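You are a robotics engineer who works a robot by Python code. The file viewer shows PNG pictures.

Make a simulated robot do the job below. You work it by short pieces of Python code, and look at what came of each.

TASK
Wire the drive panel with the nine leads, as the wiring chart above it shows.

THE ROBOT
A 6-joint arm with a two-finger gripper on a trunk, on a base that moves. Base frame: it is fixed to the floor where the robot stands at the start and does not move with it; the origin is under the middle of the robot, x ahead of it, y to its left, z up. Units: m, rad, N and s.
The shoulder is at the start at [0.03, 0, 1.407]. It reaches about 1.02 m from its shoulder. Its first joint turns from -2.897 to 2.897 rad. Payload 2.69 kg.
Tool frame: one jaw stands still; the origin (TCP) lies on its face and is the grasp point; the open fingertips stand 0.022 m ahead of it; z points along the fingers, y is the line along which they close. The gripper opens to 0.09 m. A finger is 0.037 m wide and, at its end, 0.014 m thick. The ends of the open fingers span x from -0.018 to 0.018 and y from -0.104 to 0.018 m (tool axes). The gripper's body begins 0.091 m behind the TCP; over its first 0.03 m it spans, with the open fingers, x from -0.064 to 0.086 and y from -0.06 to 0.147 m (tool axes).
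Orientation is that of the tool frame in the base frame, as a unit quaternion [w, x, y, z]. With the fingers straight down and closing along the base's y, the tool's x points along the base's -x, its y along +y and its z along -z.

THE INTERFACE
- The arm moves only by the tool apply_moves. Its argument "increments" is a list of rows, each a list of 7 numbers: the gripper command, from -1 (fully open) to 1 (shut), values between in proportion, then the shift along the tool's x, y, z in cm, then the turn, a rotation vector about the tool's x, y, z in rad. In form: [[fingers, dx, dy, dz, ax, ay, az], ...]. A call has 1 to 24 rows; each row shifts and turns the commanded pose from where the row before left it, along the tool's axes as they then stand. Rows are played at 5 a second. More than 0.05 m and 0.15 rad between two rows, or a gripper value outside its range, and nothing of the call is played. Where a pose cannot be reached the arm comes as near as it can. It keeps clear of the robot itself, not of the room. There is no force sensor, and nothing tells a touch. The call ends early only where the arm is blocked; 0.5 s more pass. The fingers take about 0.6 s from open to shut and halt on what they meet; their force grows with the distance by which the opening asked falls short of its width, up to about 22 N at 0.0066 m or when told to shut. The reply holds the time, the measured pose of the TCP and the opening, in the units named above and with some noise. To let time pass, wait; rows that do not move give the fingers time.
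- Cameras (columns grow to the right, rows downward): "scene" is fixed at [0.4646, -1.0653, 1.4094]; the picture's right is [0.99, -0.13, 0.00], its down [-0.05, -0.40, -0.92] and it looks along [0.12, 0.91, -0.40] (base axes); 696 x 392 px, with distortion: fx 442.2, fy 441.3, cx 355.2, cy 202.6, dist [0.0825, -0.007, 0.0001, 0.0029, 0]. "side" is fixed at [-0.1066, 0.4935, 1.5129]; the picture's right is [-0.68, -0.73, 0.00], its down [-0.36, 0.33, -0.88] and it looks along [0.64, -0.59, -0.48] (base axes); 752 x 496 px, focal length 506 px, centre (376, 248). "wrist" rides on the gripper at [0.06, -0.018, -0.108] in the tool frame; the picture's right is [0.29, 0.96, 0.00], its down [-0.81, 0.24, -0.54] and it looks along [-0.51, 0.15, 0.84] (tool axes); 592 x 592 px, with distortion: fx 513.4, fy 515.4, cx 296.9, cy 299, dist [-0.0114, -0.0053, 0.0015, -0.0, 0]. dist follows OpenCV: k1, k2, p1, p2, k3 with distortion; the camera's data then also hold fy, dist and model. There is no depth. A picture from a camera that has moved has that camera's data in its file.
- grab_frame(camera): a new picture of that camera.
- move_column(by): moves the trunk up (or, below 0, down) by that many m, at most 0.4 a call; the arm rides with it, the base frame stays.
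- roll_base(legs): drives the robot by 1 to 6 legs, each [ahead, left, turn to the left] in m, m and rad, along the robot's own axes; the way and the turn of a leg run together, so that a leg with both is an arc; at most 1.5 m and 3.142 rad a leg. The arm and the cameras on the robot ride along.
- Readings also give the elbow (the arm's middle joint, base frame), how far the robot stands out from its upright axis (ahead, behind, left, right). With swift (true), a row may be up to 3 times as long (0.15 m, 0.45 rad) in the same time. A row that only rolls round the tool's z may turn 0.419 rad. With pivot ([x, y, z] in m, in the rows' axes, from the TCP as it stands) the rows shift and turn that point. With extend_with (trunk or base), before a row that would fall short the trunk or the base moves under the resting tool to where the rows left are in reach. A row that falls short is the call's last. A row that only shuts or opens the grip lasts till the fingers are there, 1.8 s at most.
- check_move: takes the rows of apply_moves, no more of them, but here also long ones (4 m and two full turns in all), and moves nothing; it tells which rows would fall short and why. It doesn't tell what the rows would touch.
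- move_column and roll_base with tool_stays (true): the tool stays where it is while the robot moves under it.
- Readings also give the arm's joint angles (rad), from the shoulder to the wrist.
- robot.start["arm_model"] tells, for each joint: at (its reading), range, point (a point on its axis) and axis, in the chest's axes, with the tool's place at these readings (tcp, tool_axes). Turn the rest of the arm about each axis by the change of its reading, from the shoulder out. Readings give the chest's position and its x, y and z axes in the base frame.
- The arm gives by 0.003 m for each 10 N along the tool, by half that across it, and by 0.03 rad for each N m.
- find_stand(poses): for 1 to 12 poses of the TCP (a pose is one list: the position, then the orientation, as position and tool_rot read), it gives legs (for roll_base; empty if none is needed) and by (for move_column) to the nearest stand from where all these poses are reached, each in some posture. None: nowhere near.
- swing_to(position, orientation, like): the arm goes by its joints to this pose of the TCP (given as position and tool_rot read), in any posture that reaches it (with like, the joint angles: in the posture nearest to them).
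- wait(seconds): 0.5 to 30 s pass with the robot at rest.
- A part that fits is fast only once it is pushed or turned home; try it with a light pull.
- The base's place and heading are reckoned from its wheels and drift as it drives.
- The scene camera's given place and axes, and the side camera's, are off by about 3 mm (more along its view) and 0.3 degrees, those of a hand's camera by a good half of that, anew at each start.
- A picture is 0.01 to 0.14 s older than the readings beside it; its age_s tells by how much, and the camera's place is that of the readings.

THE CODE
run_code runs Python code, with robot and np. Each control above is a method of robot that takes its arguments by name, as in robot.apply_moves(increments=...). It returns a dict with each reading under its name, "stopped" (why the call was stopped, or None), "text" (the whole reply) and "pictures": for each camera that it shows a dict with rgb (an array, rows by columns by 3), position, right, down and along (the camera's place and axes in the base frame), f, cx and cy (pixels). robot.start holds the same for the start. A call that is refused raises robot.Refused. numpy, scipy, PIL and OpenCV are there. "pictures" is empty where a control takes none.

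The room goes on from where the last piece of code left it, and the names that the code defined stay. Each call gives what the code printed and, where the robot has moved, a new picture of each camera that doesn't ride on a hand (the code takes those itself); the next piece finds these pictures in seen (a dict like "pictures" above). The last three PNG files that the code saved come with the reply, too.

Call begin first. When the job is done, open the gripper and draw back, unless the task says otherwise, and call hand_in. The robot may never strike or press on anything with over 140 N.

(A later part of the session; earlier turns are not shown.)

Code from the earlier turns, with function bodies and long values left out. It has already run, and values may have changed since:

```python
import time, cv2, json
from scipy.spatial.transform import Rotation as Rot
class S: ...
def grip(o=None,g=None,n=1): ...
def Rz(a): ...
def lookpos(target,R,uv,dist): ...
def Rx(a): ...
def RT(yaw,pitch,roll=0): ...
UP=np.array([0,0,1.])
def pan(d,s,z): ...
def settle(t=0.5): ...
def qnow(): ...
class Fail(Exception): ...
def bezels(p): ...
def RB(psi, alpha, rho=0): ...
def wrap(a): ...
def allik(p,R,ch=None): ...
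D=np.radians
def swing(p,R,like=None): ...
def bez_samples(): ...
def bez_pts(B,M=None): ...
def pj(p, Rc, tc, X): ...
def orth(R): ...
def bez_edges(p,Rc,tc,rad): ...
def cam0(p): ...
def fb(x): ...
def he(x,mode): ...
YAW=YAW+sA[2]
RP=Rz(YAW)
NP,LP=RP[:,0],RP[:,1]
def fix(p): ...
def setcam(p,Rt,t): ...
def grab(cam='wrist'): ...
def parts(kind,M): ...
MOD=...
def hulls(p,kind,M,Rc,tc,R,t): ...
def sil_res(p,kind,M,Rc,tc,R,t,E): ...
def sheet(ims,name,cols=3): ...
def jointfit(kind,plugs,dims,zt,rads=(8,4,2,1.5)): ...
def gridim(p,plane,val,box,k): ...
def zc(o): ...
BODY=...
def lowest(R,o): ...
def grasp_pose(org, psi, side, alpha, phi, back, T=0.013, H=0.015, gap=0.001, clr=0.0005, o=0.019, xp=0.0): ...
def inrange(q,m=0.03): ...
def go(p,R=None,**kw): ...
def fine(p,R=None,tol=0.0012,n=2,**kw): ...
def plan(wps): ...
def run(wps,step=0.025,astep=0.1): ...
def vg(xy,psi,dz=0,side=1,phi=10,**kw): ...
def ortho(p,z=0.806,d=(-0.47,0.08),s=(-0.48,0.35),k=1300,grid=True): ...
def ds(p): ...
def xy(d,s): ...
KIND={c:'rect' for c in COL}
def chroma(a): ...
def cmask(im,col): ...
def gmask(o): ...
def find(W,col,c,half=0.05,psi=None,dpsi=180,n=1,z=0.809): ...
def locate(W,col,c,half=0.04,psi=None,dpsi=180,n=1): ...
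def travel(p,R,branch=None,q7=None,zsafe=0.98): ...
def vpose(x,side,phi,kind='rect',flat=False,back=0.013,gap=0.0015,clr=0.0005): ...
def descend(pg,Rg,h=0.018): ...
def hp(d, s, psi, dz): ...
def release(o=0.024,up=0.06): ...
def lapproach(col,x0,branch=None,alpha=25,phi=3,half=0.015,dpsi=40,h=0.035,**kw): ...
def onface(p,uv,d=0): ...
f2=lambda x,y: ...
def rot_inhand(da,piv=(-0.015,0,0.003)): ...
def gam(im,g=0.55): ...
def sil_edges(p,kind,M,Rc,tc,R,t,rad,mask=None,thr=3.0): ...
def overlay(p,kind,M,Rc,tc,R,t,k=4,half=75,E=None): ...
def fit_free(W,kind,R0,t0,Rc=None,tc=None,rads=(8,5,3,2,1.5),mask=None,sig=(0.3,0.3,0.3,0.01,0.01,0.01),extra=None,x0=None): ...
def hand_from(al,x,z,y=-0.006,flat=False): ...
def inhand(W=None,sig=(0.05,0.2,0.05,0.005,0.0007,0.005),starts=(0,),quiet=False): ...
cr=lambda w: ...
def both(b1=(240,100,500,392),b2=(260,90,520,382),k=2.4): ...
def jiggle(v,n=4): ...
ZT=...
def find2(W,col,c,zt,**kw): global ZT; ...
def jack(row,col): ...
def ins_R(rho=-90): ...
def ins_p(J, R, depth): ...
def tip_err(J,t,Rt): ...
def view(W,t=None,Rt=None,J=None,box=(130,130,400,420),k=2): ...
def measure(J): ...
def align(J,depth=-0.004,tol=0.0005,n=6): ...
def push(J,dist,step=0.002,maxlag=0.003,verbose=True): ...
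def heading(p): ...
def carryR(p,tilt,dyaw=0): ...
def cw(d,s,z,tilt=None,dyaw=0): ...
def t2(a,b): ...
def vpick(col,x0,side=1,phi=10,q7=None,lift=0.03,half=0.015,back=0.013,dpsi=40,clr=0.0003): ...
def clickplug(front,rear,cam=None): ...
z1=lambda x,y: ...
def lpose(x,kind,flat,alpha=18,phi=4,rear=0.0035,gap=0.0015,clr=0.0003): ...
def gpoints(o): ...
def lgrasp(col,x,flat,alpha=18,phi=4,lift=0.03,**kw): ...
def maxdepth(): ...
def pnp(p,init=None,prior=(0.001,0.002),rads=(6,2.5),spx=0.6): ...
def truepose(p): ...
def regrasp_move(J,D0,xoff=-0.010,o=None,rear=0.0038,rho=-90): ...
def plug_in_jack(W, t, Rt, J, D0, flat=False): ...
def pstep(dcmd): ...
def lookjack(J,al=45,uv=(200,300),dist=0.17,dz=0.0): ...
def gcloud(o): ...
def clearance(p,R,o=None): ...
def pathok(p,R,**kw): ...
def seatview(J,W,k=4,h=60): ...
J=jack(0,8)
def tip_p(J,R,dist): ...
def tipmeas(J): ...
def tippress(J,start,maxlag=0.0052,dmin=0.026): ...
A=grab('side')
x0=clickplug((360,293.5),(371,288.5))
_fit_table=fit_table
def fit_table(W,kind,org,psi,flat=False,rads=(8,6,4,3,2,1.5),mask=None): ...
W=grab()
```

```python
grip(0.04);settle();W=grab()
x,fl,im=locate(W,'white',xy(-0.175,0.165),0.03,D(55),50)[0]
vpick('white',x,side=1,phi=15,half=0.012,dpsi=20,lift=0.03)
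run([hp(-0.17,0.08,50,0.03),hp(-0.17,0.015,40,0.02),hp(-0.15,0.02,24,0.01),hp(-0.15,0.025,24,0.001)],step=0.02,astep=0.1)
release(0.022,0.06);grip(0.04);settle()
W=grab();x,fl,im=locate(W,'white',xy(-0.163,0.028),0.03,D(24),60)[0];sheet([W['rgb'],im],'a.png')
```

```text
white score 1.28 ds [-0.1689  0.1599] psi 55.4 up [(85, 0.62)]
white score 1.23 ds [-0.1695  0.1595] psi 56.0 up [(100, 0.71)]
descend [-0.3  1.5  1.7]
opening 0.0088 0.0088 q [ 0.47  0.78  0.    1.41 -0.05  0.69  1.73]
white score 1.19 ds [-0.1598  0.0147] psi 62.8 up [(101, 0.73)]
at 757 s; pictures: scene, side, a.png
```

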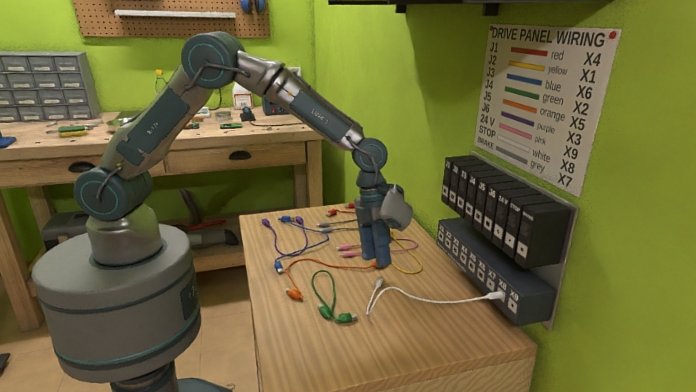

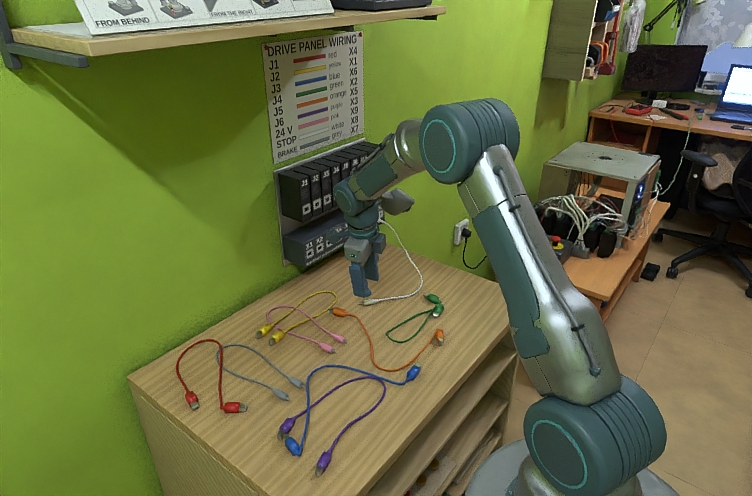

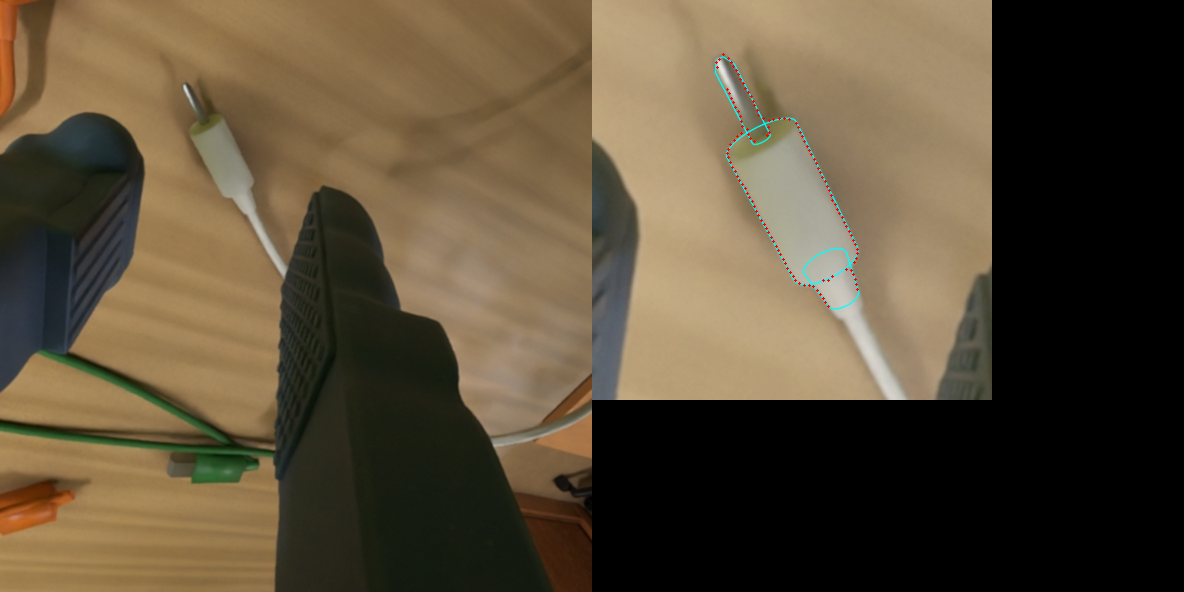

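```python
vpick('white',x,side=1,phi=15,half=0.012,dpsi=20,lift=0.012)
print(qnow())
run([hp(-0.16,0.03,20,0.01),hp(-0.16,0.045,-18,0.006)],step=0.02,astep=0.1);settle(2.0);print(qnow())
run([hp(-0.155,0.04,0,0.001)],step=0.02,astep=0.1)
release(0.022,0.06);grip(0.04);settle()
W=grab();x,fl,im=locate(W,'white',xy(-0.168,0.035),0.03,D(24),60)[0];sheet([W['rgb'],im],'a.png')
```

```text
white score 1.31 ds [-0.159  0.014] psi 62.7 up [(89, 0.63)]
descend [-0.9 -0.6  0.7]
opening 0.0089 0.0089 q [ 0.26  0.68  0.    1.67 -0.1   0.54  1.86]
[ 0.264  0.677  0.     1.669 -0.105  0.541  1.862]
Traceback (most recent call last):
  File "code103", line 3, in <module>
    run([hp(-0.16,0.03,20,0.01),hp(-0.16,0.045,-18,0.006)],step=0.02,astep=0.1);settle(2.0);print(qnow())
    ~~~^^^^^^^^^^^^^^^^^^^^^^^^^^^^^^^^^^^^^^^^^^^^^^^^^^^^^^^^^^^^^^^^^^^^^^^^
  File "code31", line 10, in run
    if not ok: raise Fail('plan not ok %s'%q)
               ^^^^^^^^^^^^^^^^^^^^^^^^^^^^^^
Fail: plan not ok [ 0.2204  0.8189  0.      1.4119 -0.3183  0.9589  3.4256]
at 768 s; pictures: scene, side, a.png
```

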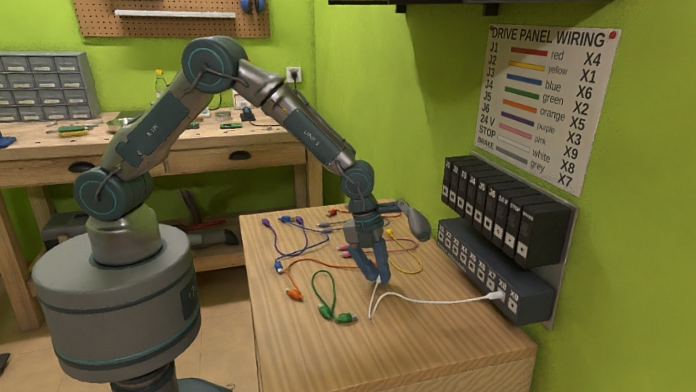

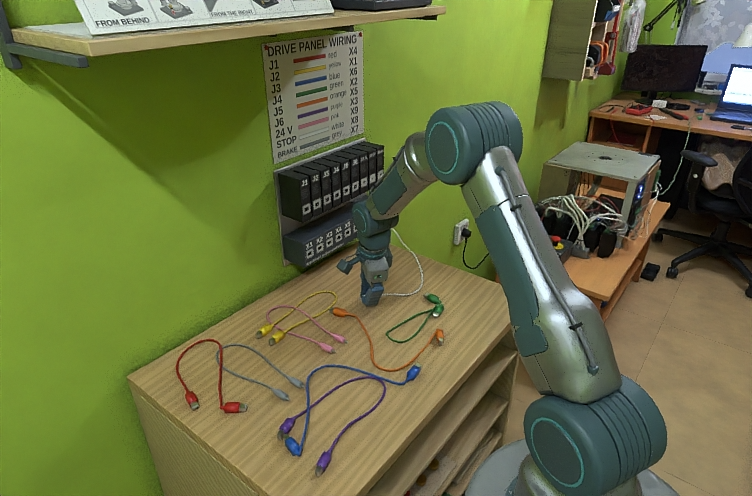

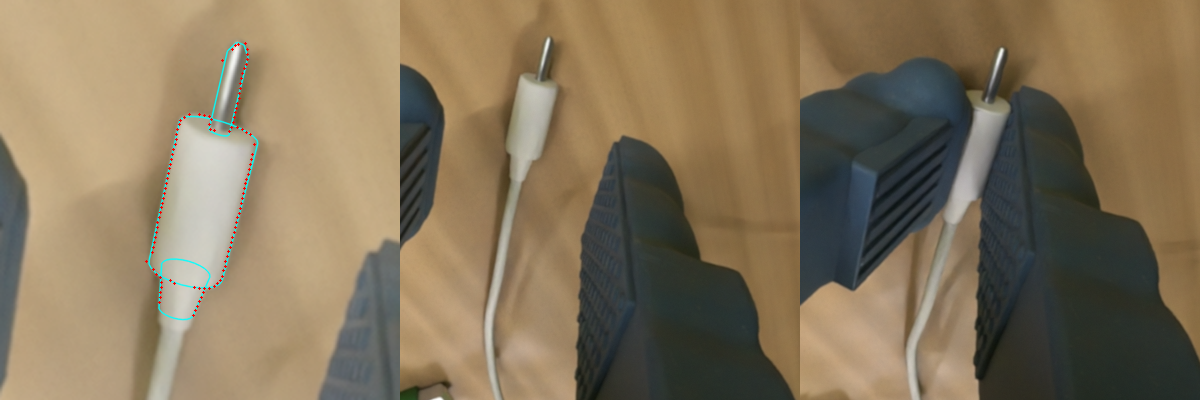

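```python
run([hp(-0.16,0.02,30,0.01),hp(-0.175,-0.005,10,0.006)],step=0.02,astep=0.1);settle(2.0);print(qnow())
run([hp(-0.165,0.015,9,0.001)],step=0.02,astep=0.1)
release(0.022,0.06);grip(0.04);settle()
W=grab();x,fl,im=locate(W,'white',xy(-0.178,0.015),0.03,D(24),60)[0];sheet([W['rgb'],im],'a.png')
```

```text
Traceback (most recent call last):
  File "code104", line 1, in <module>
    run([hp(-0.16,0.02,30,0.01),hp(-0.175,-0.005,10,0.006)],step=0.02,astep=0.1);settle(2.0);print(qnow())
    ~~~^^^^^^^^^^^^^^^^^^^^^^^^^^^^^^^^^^^^^^^^^^^^^^^^^^^^^^^^^^^^^^^^^^^^^^^^^
  File "code31", line 10, in run
    if not ok: raise Fail('plan not ok %s'%q)
               ^^^^^^^^^^^^^^^^^^^^^^^^^^^^^^
Fail: plan not ok [ 0.1685  0.6986  0.      1.6527 -0.3703  0.7337  3.0683]
at 768 s; pictures: none, as the robot has not moved
```

```python
run([hp(-0.16,0.02,35,0.01),hp(-0.17,0.005,20,0.006)],step=0.02,astep=0.1);settle(2.0);print(qnow())
run([hp(-0.16,0.025,17,0.001)],step=0.02,astep=0.1)
release(0.022,0.06);grip(0.04);settle()
W=grab();x,fl,im=locate(W,'white',xy(-0.172,0.025),0.03,D(24),60)[0];sheet([W['rgb'],im],'a.png')
```

```text
[ 0.19   0.689  0.     1.66  -0.354  0.684  2.866]
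white score 1.28 ds [-0.167   0.0126] psi 61.6 up [(108, 0.77)]
at 777 s; pictures: scene, side, a.png
```

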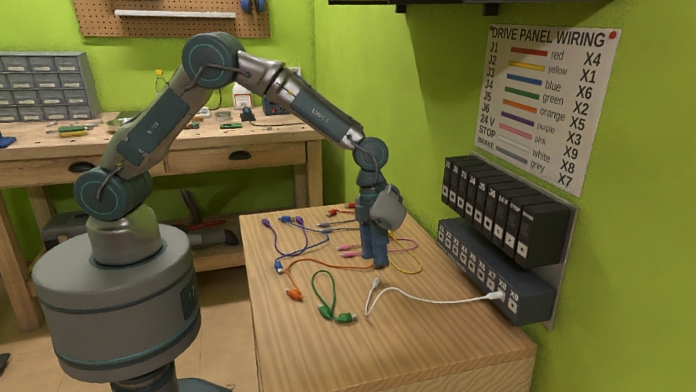

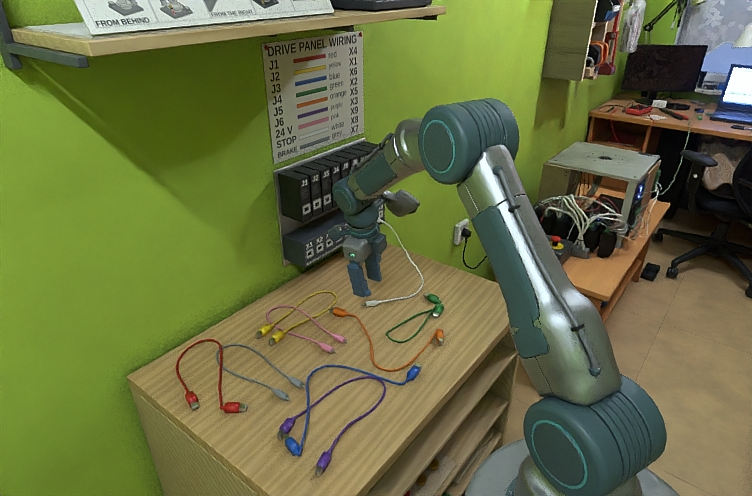

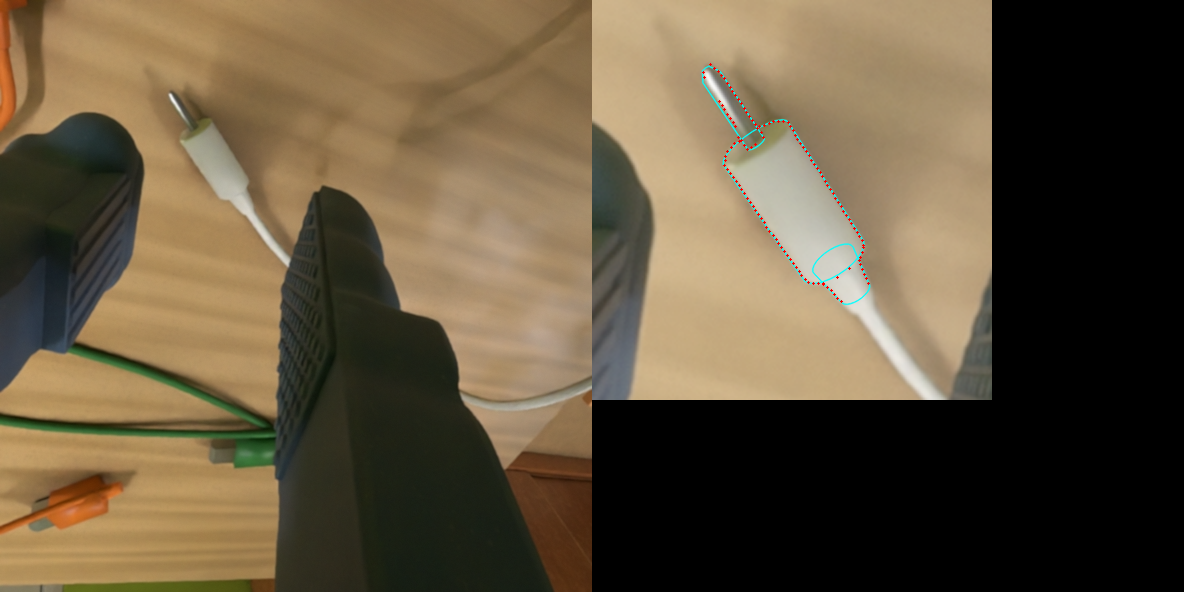

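```python
def footprint(pic,cands,d=(-0.47,0.08),s=(-0.25,0.35),k=1300):
    im=ortho(pic,0.806,d,s,k).copy()
    for pg,Rg in cands:
        for P in [[[x,y,z] for x in(-0.0185,) for y in(-0.04,0.018) for z in(0.02,-0.03)],[[-0.043,y,z] for y in(-0.015,0.015) for z in(-0.091,-0.125)],[[x,y,z] for x,z in[(-0.072,-0.138),(-0.064,-0.115)] for y in(0.095,0.145)],[[-0.027,y,z] for y in(-0.06,0.145) for z in(-0.091,-0.135)]]:
            X=np.array(P)@Rg.T+pg;h=(X[:,2].min()-ZT)*1000
            u=np.array([[(ds(p)[1]-s[0])*k,(d[1]-ds(p)[0])*k] for p in X]).astype(np.int32)
            cv2.polylines(im,[cv2.convexHull(u)],True,(255,0,0) if h<15 else (0,255,255),1);cv2.putText(im,'%.0f'%h,tuple(int(v) for v in u.mean(0)),0,0.4,(255,255,255),1)
    return im
A=grab('scene');B=grab('side')
c=[lpose(x,'jack',False,18,4)]
print(allik(*c[0]))
sheet([footprint(A,c,k=1000),footprint(B,c,k=1000)],'a.png')
```

```text
[array([ 0.6614,  1.0536,  0.    ,  1.4479, -1.8716, -1.4058, -2.5732]), array([0.6614, 1.0536, 0.    , 1.4479, 1.27  , 1.4058, 0.5684])]
at 777 s; pictures: a.png
```

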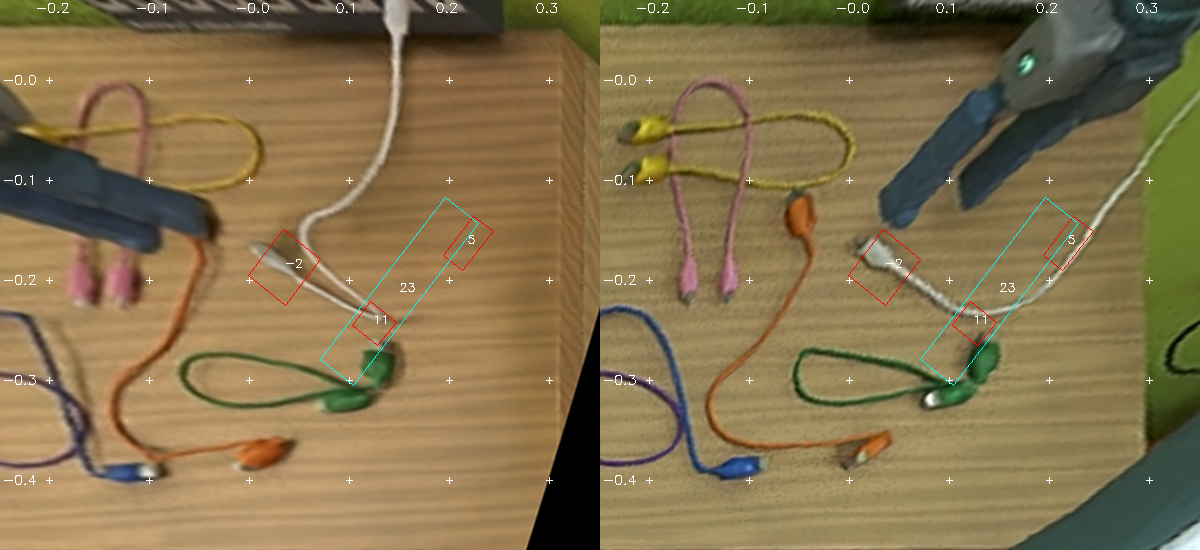

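```python
def lgrasp(col,x,flat,alpha=18,phi=4,lift=0.03,hs=(0.018,0.007),**kw):
    kind=KIND[col];pg,Rg=lpose(x,kind,flat,alpha,phi,**kw);grip(0.023 if flat else 0.021)
    print('clearances',((BODY@Rg[2]+pg[2]-ZT)*1000).round()[[0,2,4,6]])
    def refit(x):
        W=grab();x2,qq,im=fit_table(W,kind,x[:2],x[2],flat)
        if qq[1]<0.45:
            x2,_,im=locate(W,col,x[:2]-0.013*np.array([np.cos(x[2]),np.sin(x[2])]),0.02,x[2],40)[0];x2,qq,im=fit_table(W,kind,x2[:2],x2[2],flat)
        S.im=im;S.W=W
        if qq[1]<0.4: sheet([im,W['rgb']],'a.png');raise Fail('plug lost %s'%(qq,))
        return W,x2,qq
    for h in hs:
        fine(pg+[0,0,h],Rg,n=1,step=0.01)
        for j in range(3):
            W,x,qq=refit(x);pg2,Rg=lpose(x,kind,flat,alpha,phi,**kw);mv=np.hypot(*(pg2-pg)[:2]);pg=pg2
            print(' h',h,qq,'moved %.1f'%(mv*1000),'psi %.1f'%np.degrees(x[2]))
            if mv<0.002: break
            fine(pg+[0,0,h],Rg,n=1,step=0.008)
    for i in range(4):
        if i: W,x,qq=refit(x)
        pg2,Rg2=lpose(x,kind,flat,alpha,phi,**kw)
        e=pg2-W['tcp'];print(' refit',qq,'need',(e*1000).round(1),'dpsi %.1f'%np.degrees(Rot.from_matrix(Rg2@Rg.T).as_rotvec()[2]))
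        if i>0 and np.hypot(*e[:2])<0.0012: break
        if i==3: break
        go(S.cp+e*[1,1,1 if i==0 else 0],Rg2,step=0.005);Rg=Rg2;settle()
    if e[2]<-0.002: raise Fail('descent blocked')
    o=grip(g=1,n=2);pm,Rm=W['tcp'],W['R']
    S.held=dict(col=col,x=x,p=S.cp.copy(),R=S.cR.copy())
    Rh0=Rm.T@Rz(x[2])@(Rx(np.pi/2) if flat else np.eye(3));th0=Rm.T@(np.r_[x[:2],ZT+(0.0075 if kind=='rect' and not flat else 0.0065)]-pm)
    th0[1]=-0.0070 if flat else -0.0061
    S.Rh,S.th,S.kind,S.flat=Rh0,th0,kind,flat;S.Rh0,S.th0=Rh0,th0
    print('expected',(th0*1000).round(1),'alpha %.1f'%np.degrees(np.arctan2(Rh0[0,0],Rh0[2,0])))
    go(S.cp+[0,0,lift],step=0.01);settle();print('opening',o,S.last['opening'],'q',qnow().round(2))
    im=inhand(sig=(0.05,0.03,0.05,0.0015,0.0007,0.001));sheet([S.im,im],'a.png');print('maxdepth %.1f'%(maxdepth()*1000))
    if S.last['opening']<0.009: raise Fail('bad grip')
x,fl=lapproach('white',x,branch=1,alpha=18,phi=4,h=0.04)
lgrasp('white',x,fl,18,4)
```

```text
white score 1.30 ds [-0.1676  0.0139] psi 61.6 up [(82, 0.8)]
clearances [11. 23.  6.  7.]
 h 0.018 (100, 0.85) moved 2.5 psi 61.7
 h 0.018 (100, 0.85) moved 0.4 psi 61.7
 h 0.007 (103, 0.84) moved 0.3 psi 61.9
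 refit (103, 0.84) need [ 0.2 -0.6 -7.5] dpsi 0.0
white score 0.47 ds [-0.1688  0.0123] psi 29.7 up [(22, 0.25)]
Traceback (most recent call last):
  File "code107", line 36, in <module>
    lgrasp('white',x,fl,18,4)
    ~~~~~~^^^^^^^^^^^^^^^^^^^
  File "code107", line 19, in lgrasp
    if i: W,x,qq=refit(x)
                 ~~~~~^^^
  File "code107", line 9, in refit
    if qq[1]<0.4: sheet([im,W['rgb']],'a.png');raise Fail('plug lost %s'%(qq,))
                                               ^^^^^^^^^^^^^^^^^^^^^^^^^^^^^^^^
Fail: plug lost (21, 0.27)
at 790 s; pictures: scene, side, a.png
```

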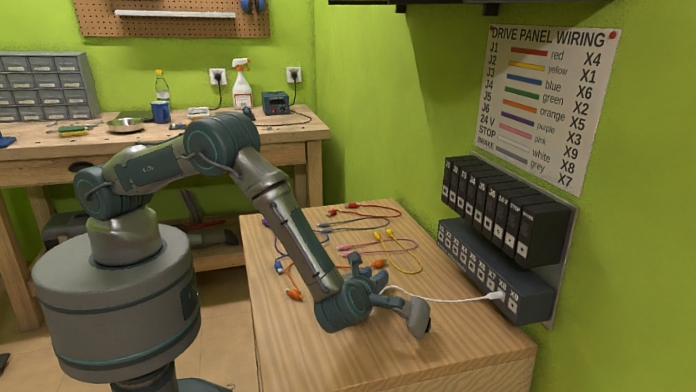

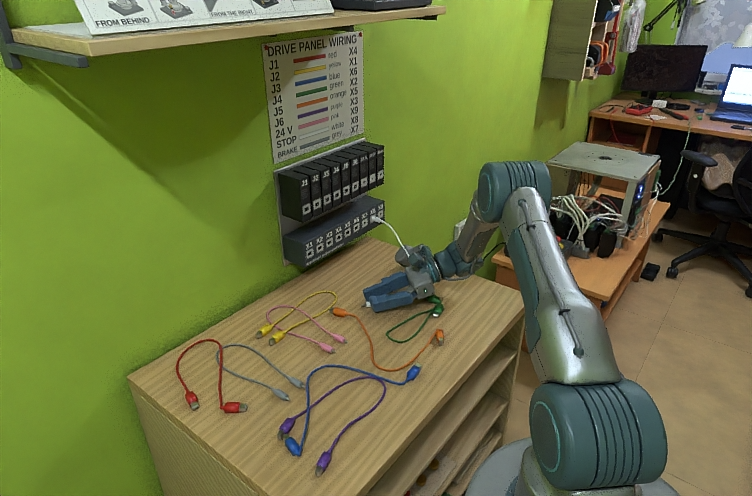

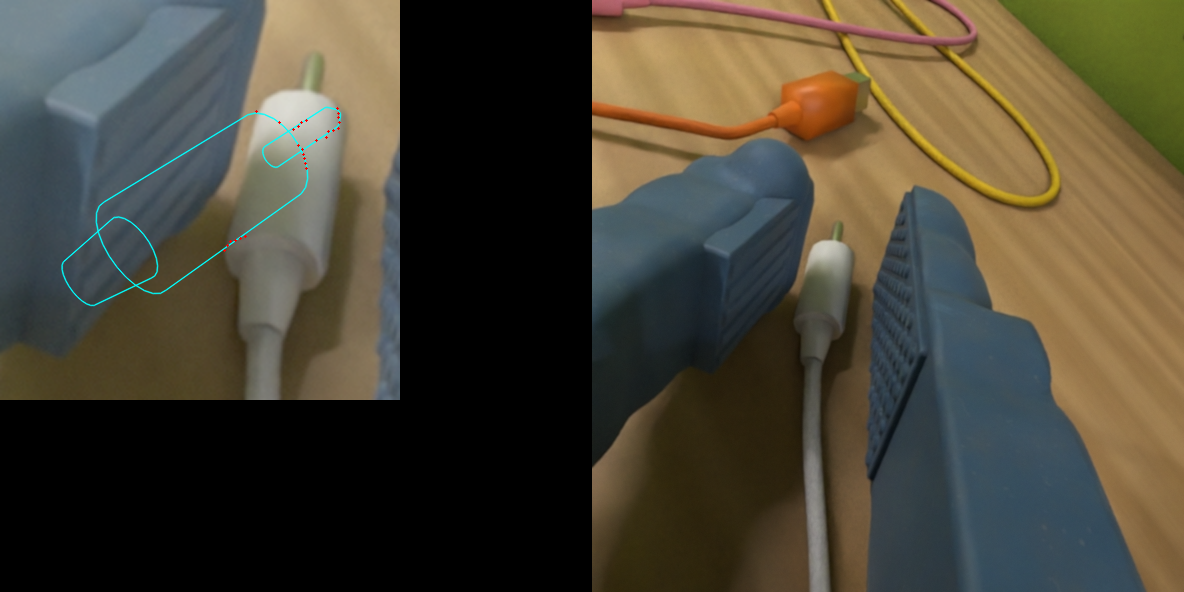

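```python
def fit_multi(W,kind,x,flat,good=0.7):
    m=gmask(W['opening']);a=np.array([np.cos(x[2]),np.sin(x[2])]);b=np.array([-a[1],a[0]]);best=None
    for da,db in [(0,0),(0,4),(0,-4),(3,0),(-3,0),(4,4),(4,-4),(-4,4),(-4,-4),(0,8),(0,-8),(5,8),(5,-8),(-5,8),(-5,-8),(8,0),(-8,0)]:
        r=_fit_table(W,kind,x[:2]+(a*da+b*db)/1000,x[2],flat,(8,6,4,2.5,1.5),m)
        if abs(wrap(r[0][2]-x[2]))<0.4 and (best is None or r[1][0]*r[1][1]>best[1][0]*best[1][1]): best=r
        if best and best[1][1]>good and best[1][0]>50: break
    return best
def lrefit(col,x,flat):
    W=grab();x2,qq,im=fit_multi(W,KIND[col],x,flat);S.im=im;S.W=W
    if qq[1]<0.4: sheet([im,W['rgb']],'a.png');raise Fail('plug lost %s'%(qq,))
    S.x=x2
    return W,x2,qq
def lgrasp(col,x,flat,alpha=18,phi=4,lift=0.03,hs=(0.018,0.007),**kw):
    kind=KIND[col];pg,Rg=lpose(x,kind,flat,alpha,phi,**kw)
    if hs: grip(0.023 if flat else 0.021)
    print('clearances',((BODY@Rg[2]+pg[2]-ZT)*1000).round()[[0,2,4,6]])
    for h in hs:
        fine(pg+[0,0,h],Rg,n=1,step=0.01)
        for j in range(3):
            W,x,qq=lrefit(col,x,flat);pg2,Rg=lpose(x,kind,flat,alpha,phi,**kw);mv=np.hypot(*(pg2-pg)[:2]);pg=pg2
            print(' h',h,qq,'moved %.1f'%(mv*1000),'psi %.1f'%np.degrees(x[2]))
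            if mv<0.003: break
            fine(pg+[0,0,h],Rg,n=1,step=0.008)
    for i in range(4):
        if i or not hs: W,x,qq=lrefit(col,x,flat)
        pg2,Rg2=lpose(x,kind,flat,alpha,phi,**kw)
        e=pg2-W['tcp'];print(' refit',qq,'need',(e*1000).round(1),'dpsi %.1f'%np.degrees(Rot.from_matrix(Rg2@Rg.T).as_rotvec()[2]))
        if i>0 and np.hypot(*e[:2])<0.0012: break
        if i==3: break
        go(S.cp+e*[1,1,1 if i==0 else 0],Rg2,step=0.005);Rg=Rg2;settle()
    if e[2]<-0.002: raise Fail('descent blocked')
    o=grip(g=1,n=2);pm,Rm=W['tcp'],W['R']
    S.held=dict(col=col,x=x,p=S.cp.copy(),R=S.cR.copy())
    Rh0=Rm.T@Rz(x[2])@(Rx(np.pi/2) if flat else np.eye(3));th0=Rm.T@(np.r_[x[:2],ZT+(0.0075 if kind=='rect' and not flat else 0.0065)]-pm)
    th0[1]=-0.0070 if flat else -0.0061
    S.Rh,S.th,S.kind,S.flat=Rh0,th0,kind,flat;S.Rh0,S.th0=Rh0,th0
    print('expected',(th0*1000).round(1),'alpha %.1f'%np.degrees(np.arctan2(Rh0[0,0],Rh0[2,0])))
    go(S.cp+[0,0,lift],step=0.01);settle();print('opening',o,S.last['opening'],'q',qnow().round(2))
    im=inhand(sig=(0.05,0.03,0.05,0.0015,0.0007,0.001));sheet([S.im,im],'a.png');print('maxdepth %.1f'%(maxdepth()*1000))
    if S.last['opening']<0.009: raise Fail('bad grip')
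lgrasp('white',x,fl,18,4,hs=())
```

```text
clearances [11. 23.  6.  7.]
 refit (101, 0.81) need [-3.8  2.6 -0.1] dpsi 1.3
 refit (98, 0.83) need [ 0.3 -0.5  0.7] dpsi 0.0
expected [-10.3  -6.1  23.5] alpha 18.0
opening 0.0099 0.0099 q [0.66 0.99 0.   1.47 1.25 1.43 0.6 ]
in hand (44, 1.0) [-11.4  -6.1  23.7] alpha 18.8 side -1.9 roll 3.6 open 0.0099
maxdepth 6.2
at 794 s; pictures: scene, side, a.png
```

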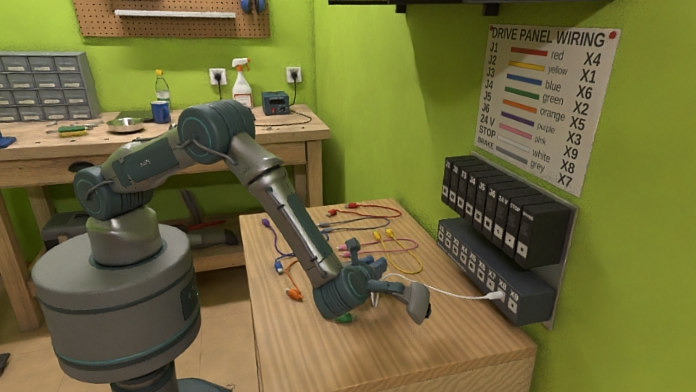

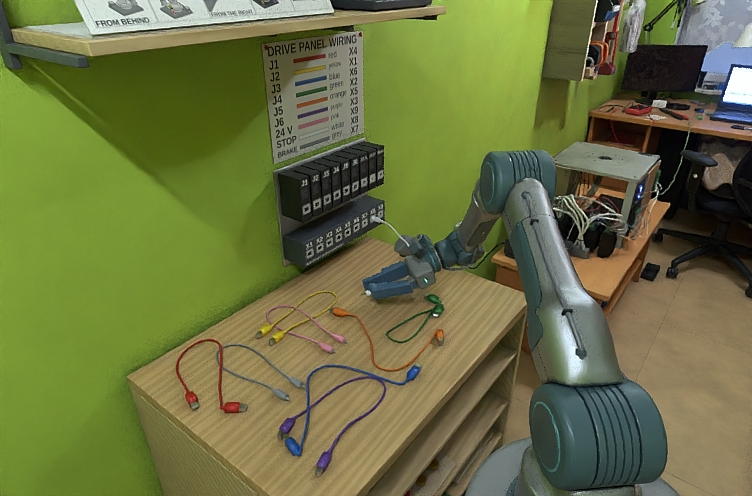

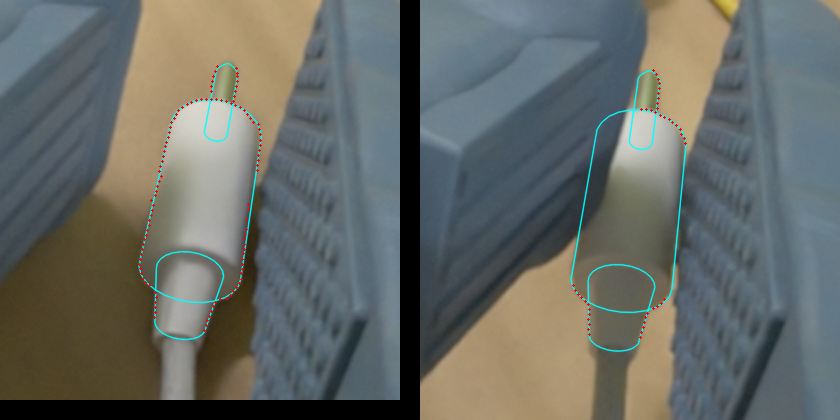

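```python
J=jack(1,8);R=ins_R()
run([(S.cp+[0,0,0.08],S.cR),(ins_p(J,R,-0.09)+[0,0,0.0],R),(ins_p(J,R,-0.02),R)],step=0.02,astep=0.08)
fine(ins_p(J,R,-0.004),R,step=0.008,n=1);align(J,-0.003);print(qnow(),S.last['opening'])
sheet([view(S.W,S.t,S.Rt,J),S.W['rgb']],'a.png')
```

```text
tip (in,left,up) mm [-3.63  0.03 -0.36] axis yaw 0.1 pitch -0.3 n 38 read [-4.1 -0.  -0.4]
[ 0.541  0.846  0.     1.489  2.634  0.862 -1.197] 0.0099
at 803 s; pictures: scene, side, a.png
```

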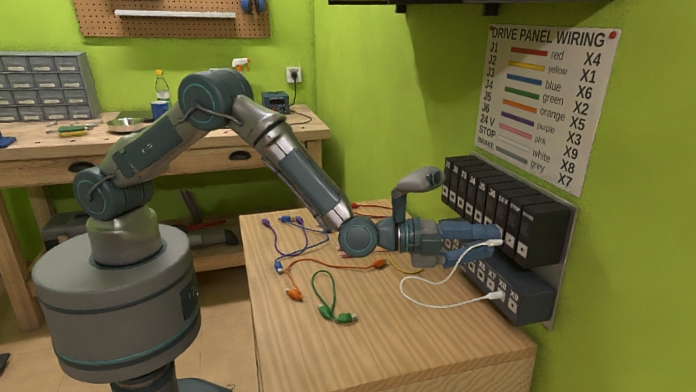

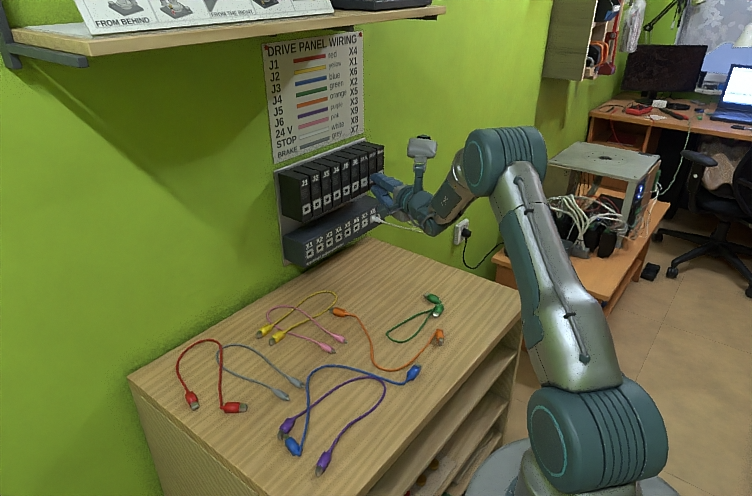

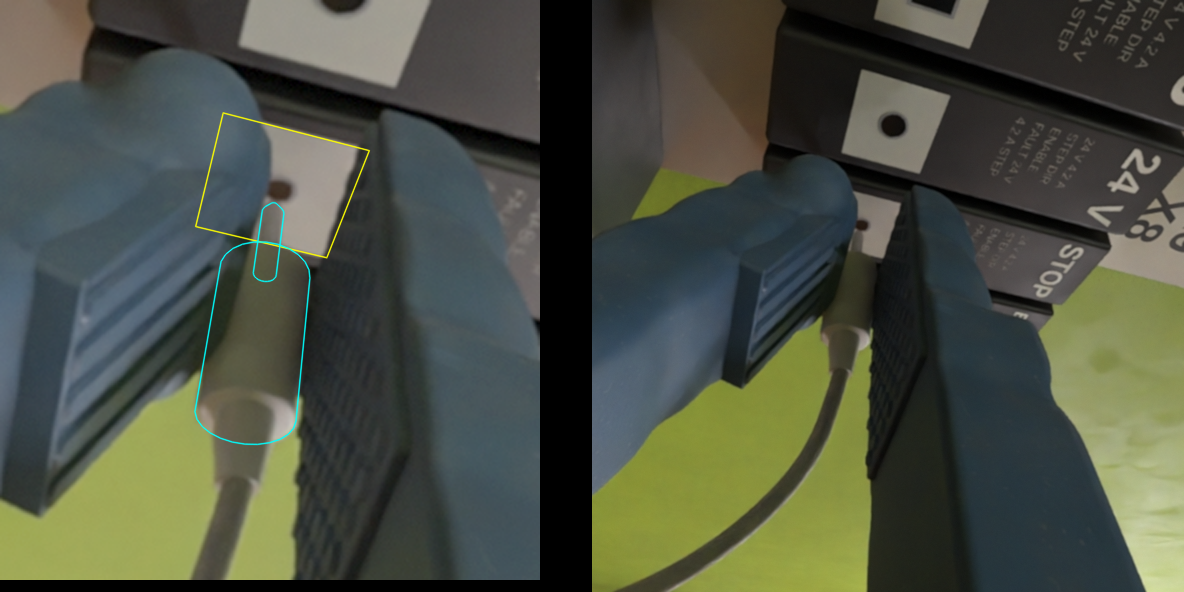

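```python
push(J,0.0100,maxlag=0.0028);e=measure(J)
sheet([view(S.W,S.t,S.Rt,J)],'a.png')
```

```text
2:(-2.3 -0.4 0.9) lag 0.6 | 4:(0.6 0.7 0.6) lag -0.3 | 6:(2.4 1.0 1.2) lag -0.1 | 8:(3.4 -0.7 0.3) lag 1.0 | 10:(6.7 0.9 1.7) lag -0.3 open 0.0099
tip (in,left,up) mm [6.7  0.08 0.63] axis yaw -0.1 pitch -0.3 n 35 read [6.2 0.8 1.7]
at 809 s; pictures: scene, side, a.png
```

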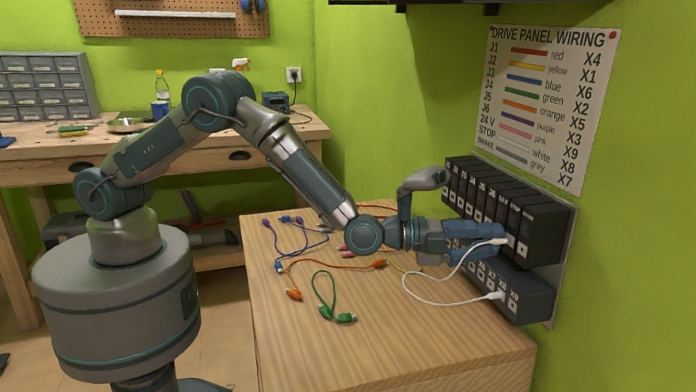

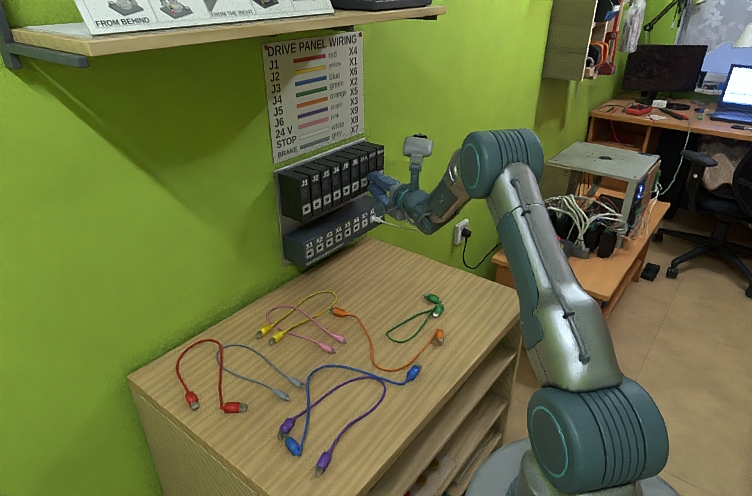

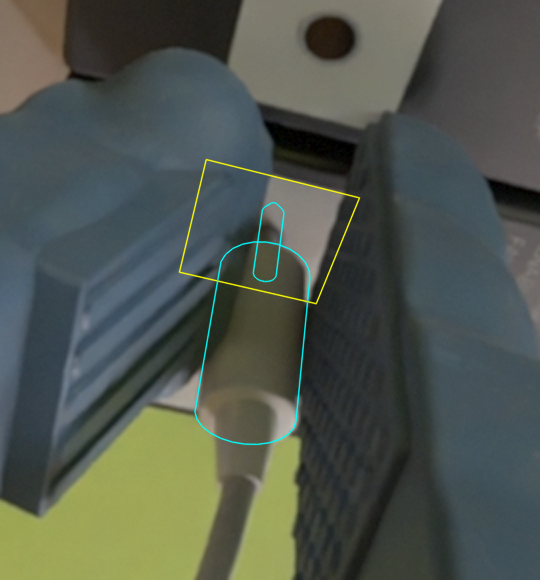

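```python
D0=e[0];regrasp_move(J,D0,xoff=-0.008)
dep,R_,t_,im=plug_in_jack(S.W,S.t,S.Rt,J,D0);sheet([im,S.W['rgb']],'a.png')
```

```text
tip (in,left,up) mm [ 6.67 -1.26 -0.37] axis yaw -0.1 pitch -0.3 n 57 read [ 6.2 -1.3 -0.4]
tip (in,left,up) mm [ 7.34 -0.42 -0.21] axis yaw -0.1 pitch -0.3 n 58 read [ 7.7 -0.5  0.6]
plug in jack (31, 0.43) depth 7.0 yaw -1.8 pitch 1.5
at 815 s; pictures: scene, side, a.png
```

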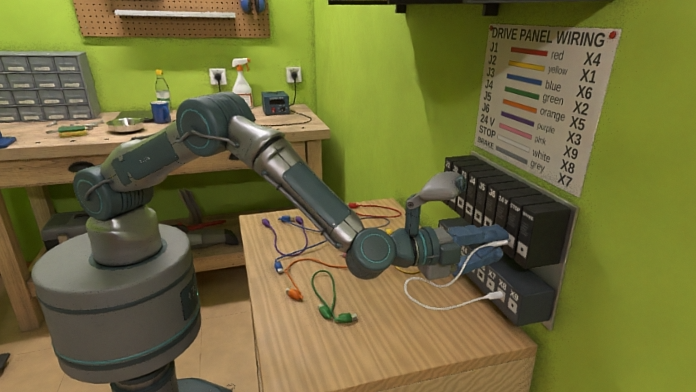

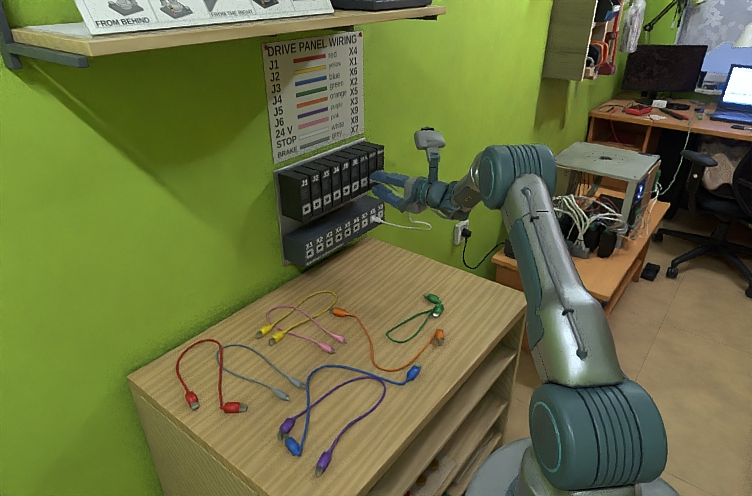

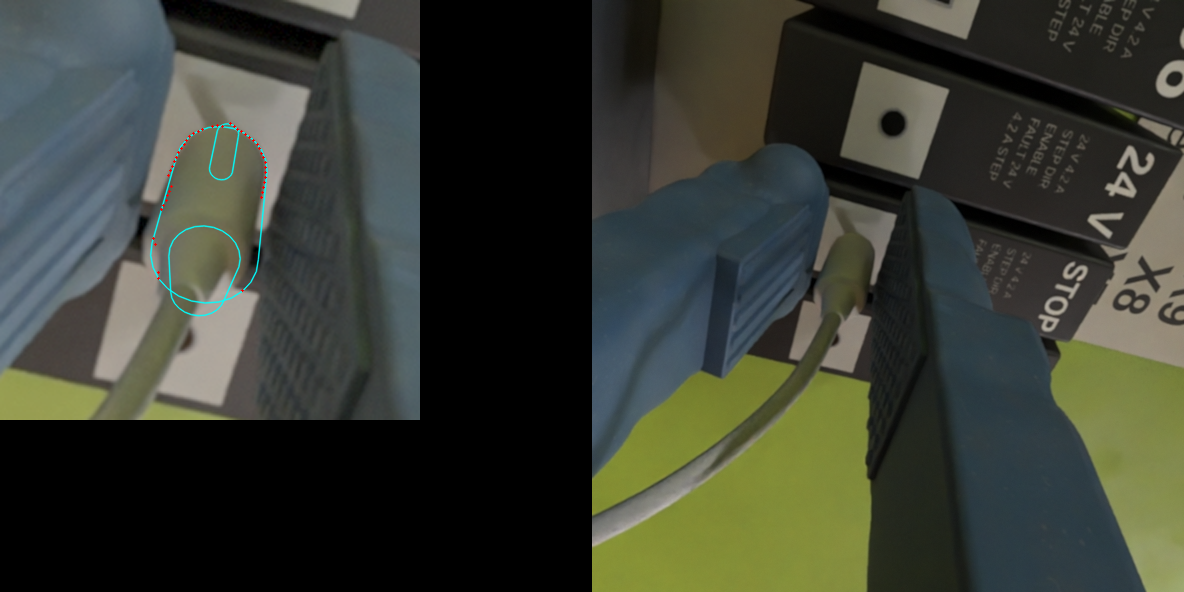

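```python
def pushhome(J,dep,maxlag=0.0052):
    o=grip(g=1,n=2);S.th[2]+=dep-tip_err(J,S.t,S.Rt)[0];e=measure(J);c0=S.cp.copy();d0=e[0];print('opening',o,'maxdepth %.1f'%(maxdepth()*1000))
    if o<0.0085: raise Fail('not on the body')
    log=[]
    for i in range(1,14):
        go(c0+NP*0.002*i,step=0.002);settle();W=grab();t,Rt,info=truepose(W);e=tip_err(J,t,Rt);S.W,S.t,S.Rt=W,t,Rt;lag=d0+0.002*i-e[0]
        log.append('%.1f(%.1f %.1f) lag %.1f'%(*(e*1000),lag*1000))
        if lag>maxlag or e[0]>MOD[S.kind]['nl']+0.003: break
    print(' | '.join(log),'open',S.last['opening']);S.lag=lag
    return e
e=pushhome(J,dep)
sheet([view(S.W,S.t,S.Rt,J)],'a.png')
```

```text
tip (in,left,up) mm [ 6.44 -0.25  0.44] axis yaw -0.1 pitch 0.3 n 48 read [ 6.9 -1.1  0.1]
opening 0.0113 maxdepth 15.6
7.5(-0.2 0.4) lag 0.9 | 7.9(-0.2 0.4) lag 2.5 | 9.1(-0.3 0.2) lag 3.3 | 9.7(-0.3 0.2) lag 4.7 | 12.5(-0.4 0.2) lag 4.0 | 14.0(-0.4 0.1) lag 4.5 | 14.0(-0.4 0.0) lag 6.4 open 0.0112
at 823 s; pictures: scene, side, a.png
```

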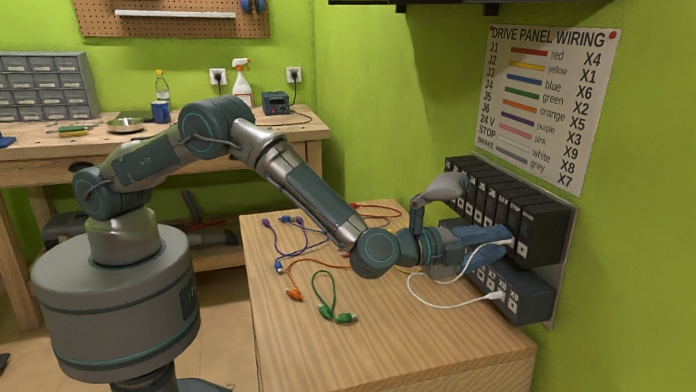

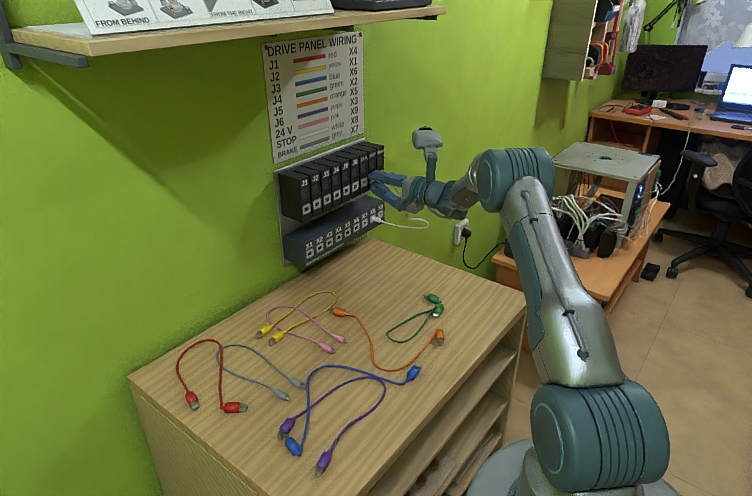

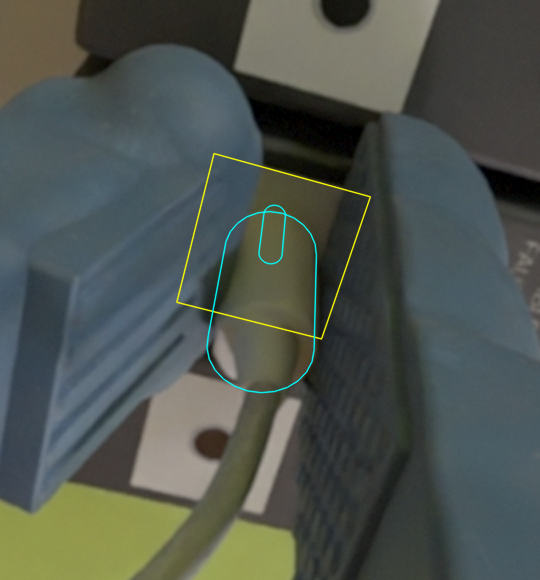

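```python
def leave(back=0.10,left=0.03,up=0.0,o=0.020):
    go(S.cp-NP*max(S.lag-0.003,0),step=0.002);grip(o,n=3)
    run([(S.cp-NP*0.012+LP*0.004,S.cR),(S.cp-NP*0.035+LP*left*0.6,S.cR),(S.cp-NP*0.05+LP*left,S.cR),(S.cp-NP*back+LP*left*1.5+UP*up,S.cR)],step=0.01);settle()
leave()
W=grab();sheet([W['rgb'],seatview(J,W)],'a.png')
```

```text
at 829 s; pictures: scene, side, a.png
```

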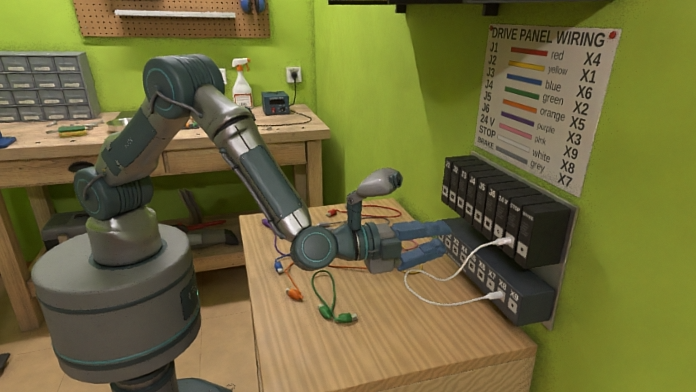

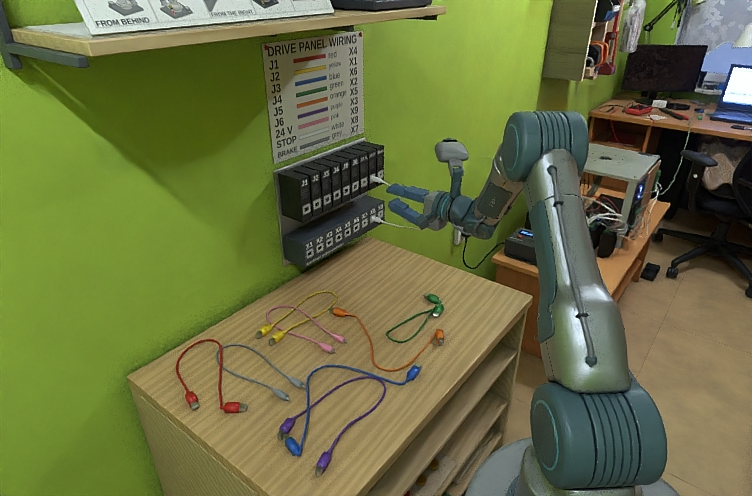

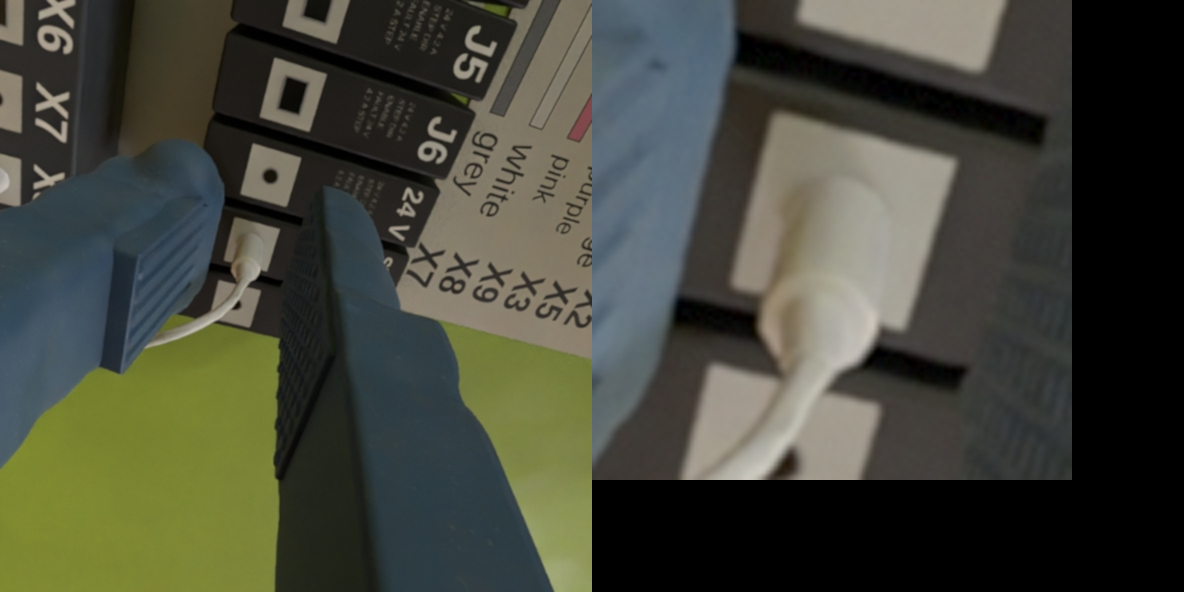

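```python
grip(0.06)
R=RT(YAW+D(0),0)
p=lookpos(pan(-0.12,-0.12,0.805),R,(200,230),0.30)
print(p,allik(p,R))
go(S.cp+LP*0.08-NP*0.02+UP*0.02,step=0.02)
travel(p,R,branch=1,zsafe=1.02);settle()
W=grab();im=ortho(W,0.804,(-0.28,0.04),(-0.30,0.06),2200)
sheet([im,W['rgb']],'a.png')
```

```text
[ 0.5886 -0.0065  0.9672] [array([ 0.0137,  0.4494,  0.    ,  1.6364,  3.1416, -1.0546,  2.9662]), array([ 0.0138,  0.4498,  0.    ,  1.6361, -3.1415, -1.0544,  2.9661]), array([ 0.0137,  0.4494,  0.    ,  1.6364, -0.    ,  1.0546, -0.1754])]
at 836 s; pictures: scene, side, a.png
```

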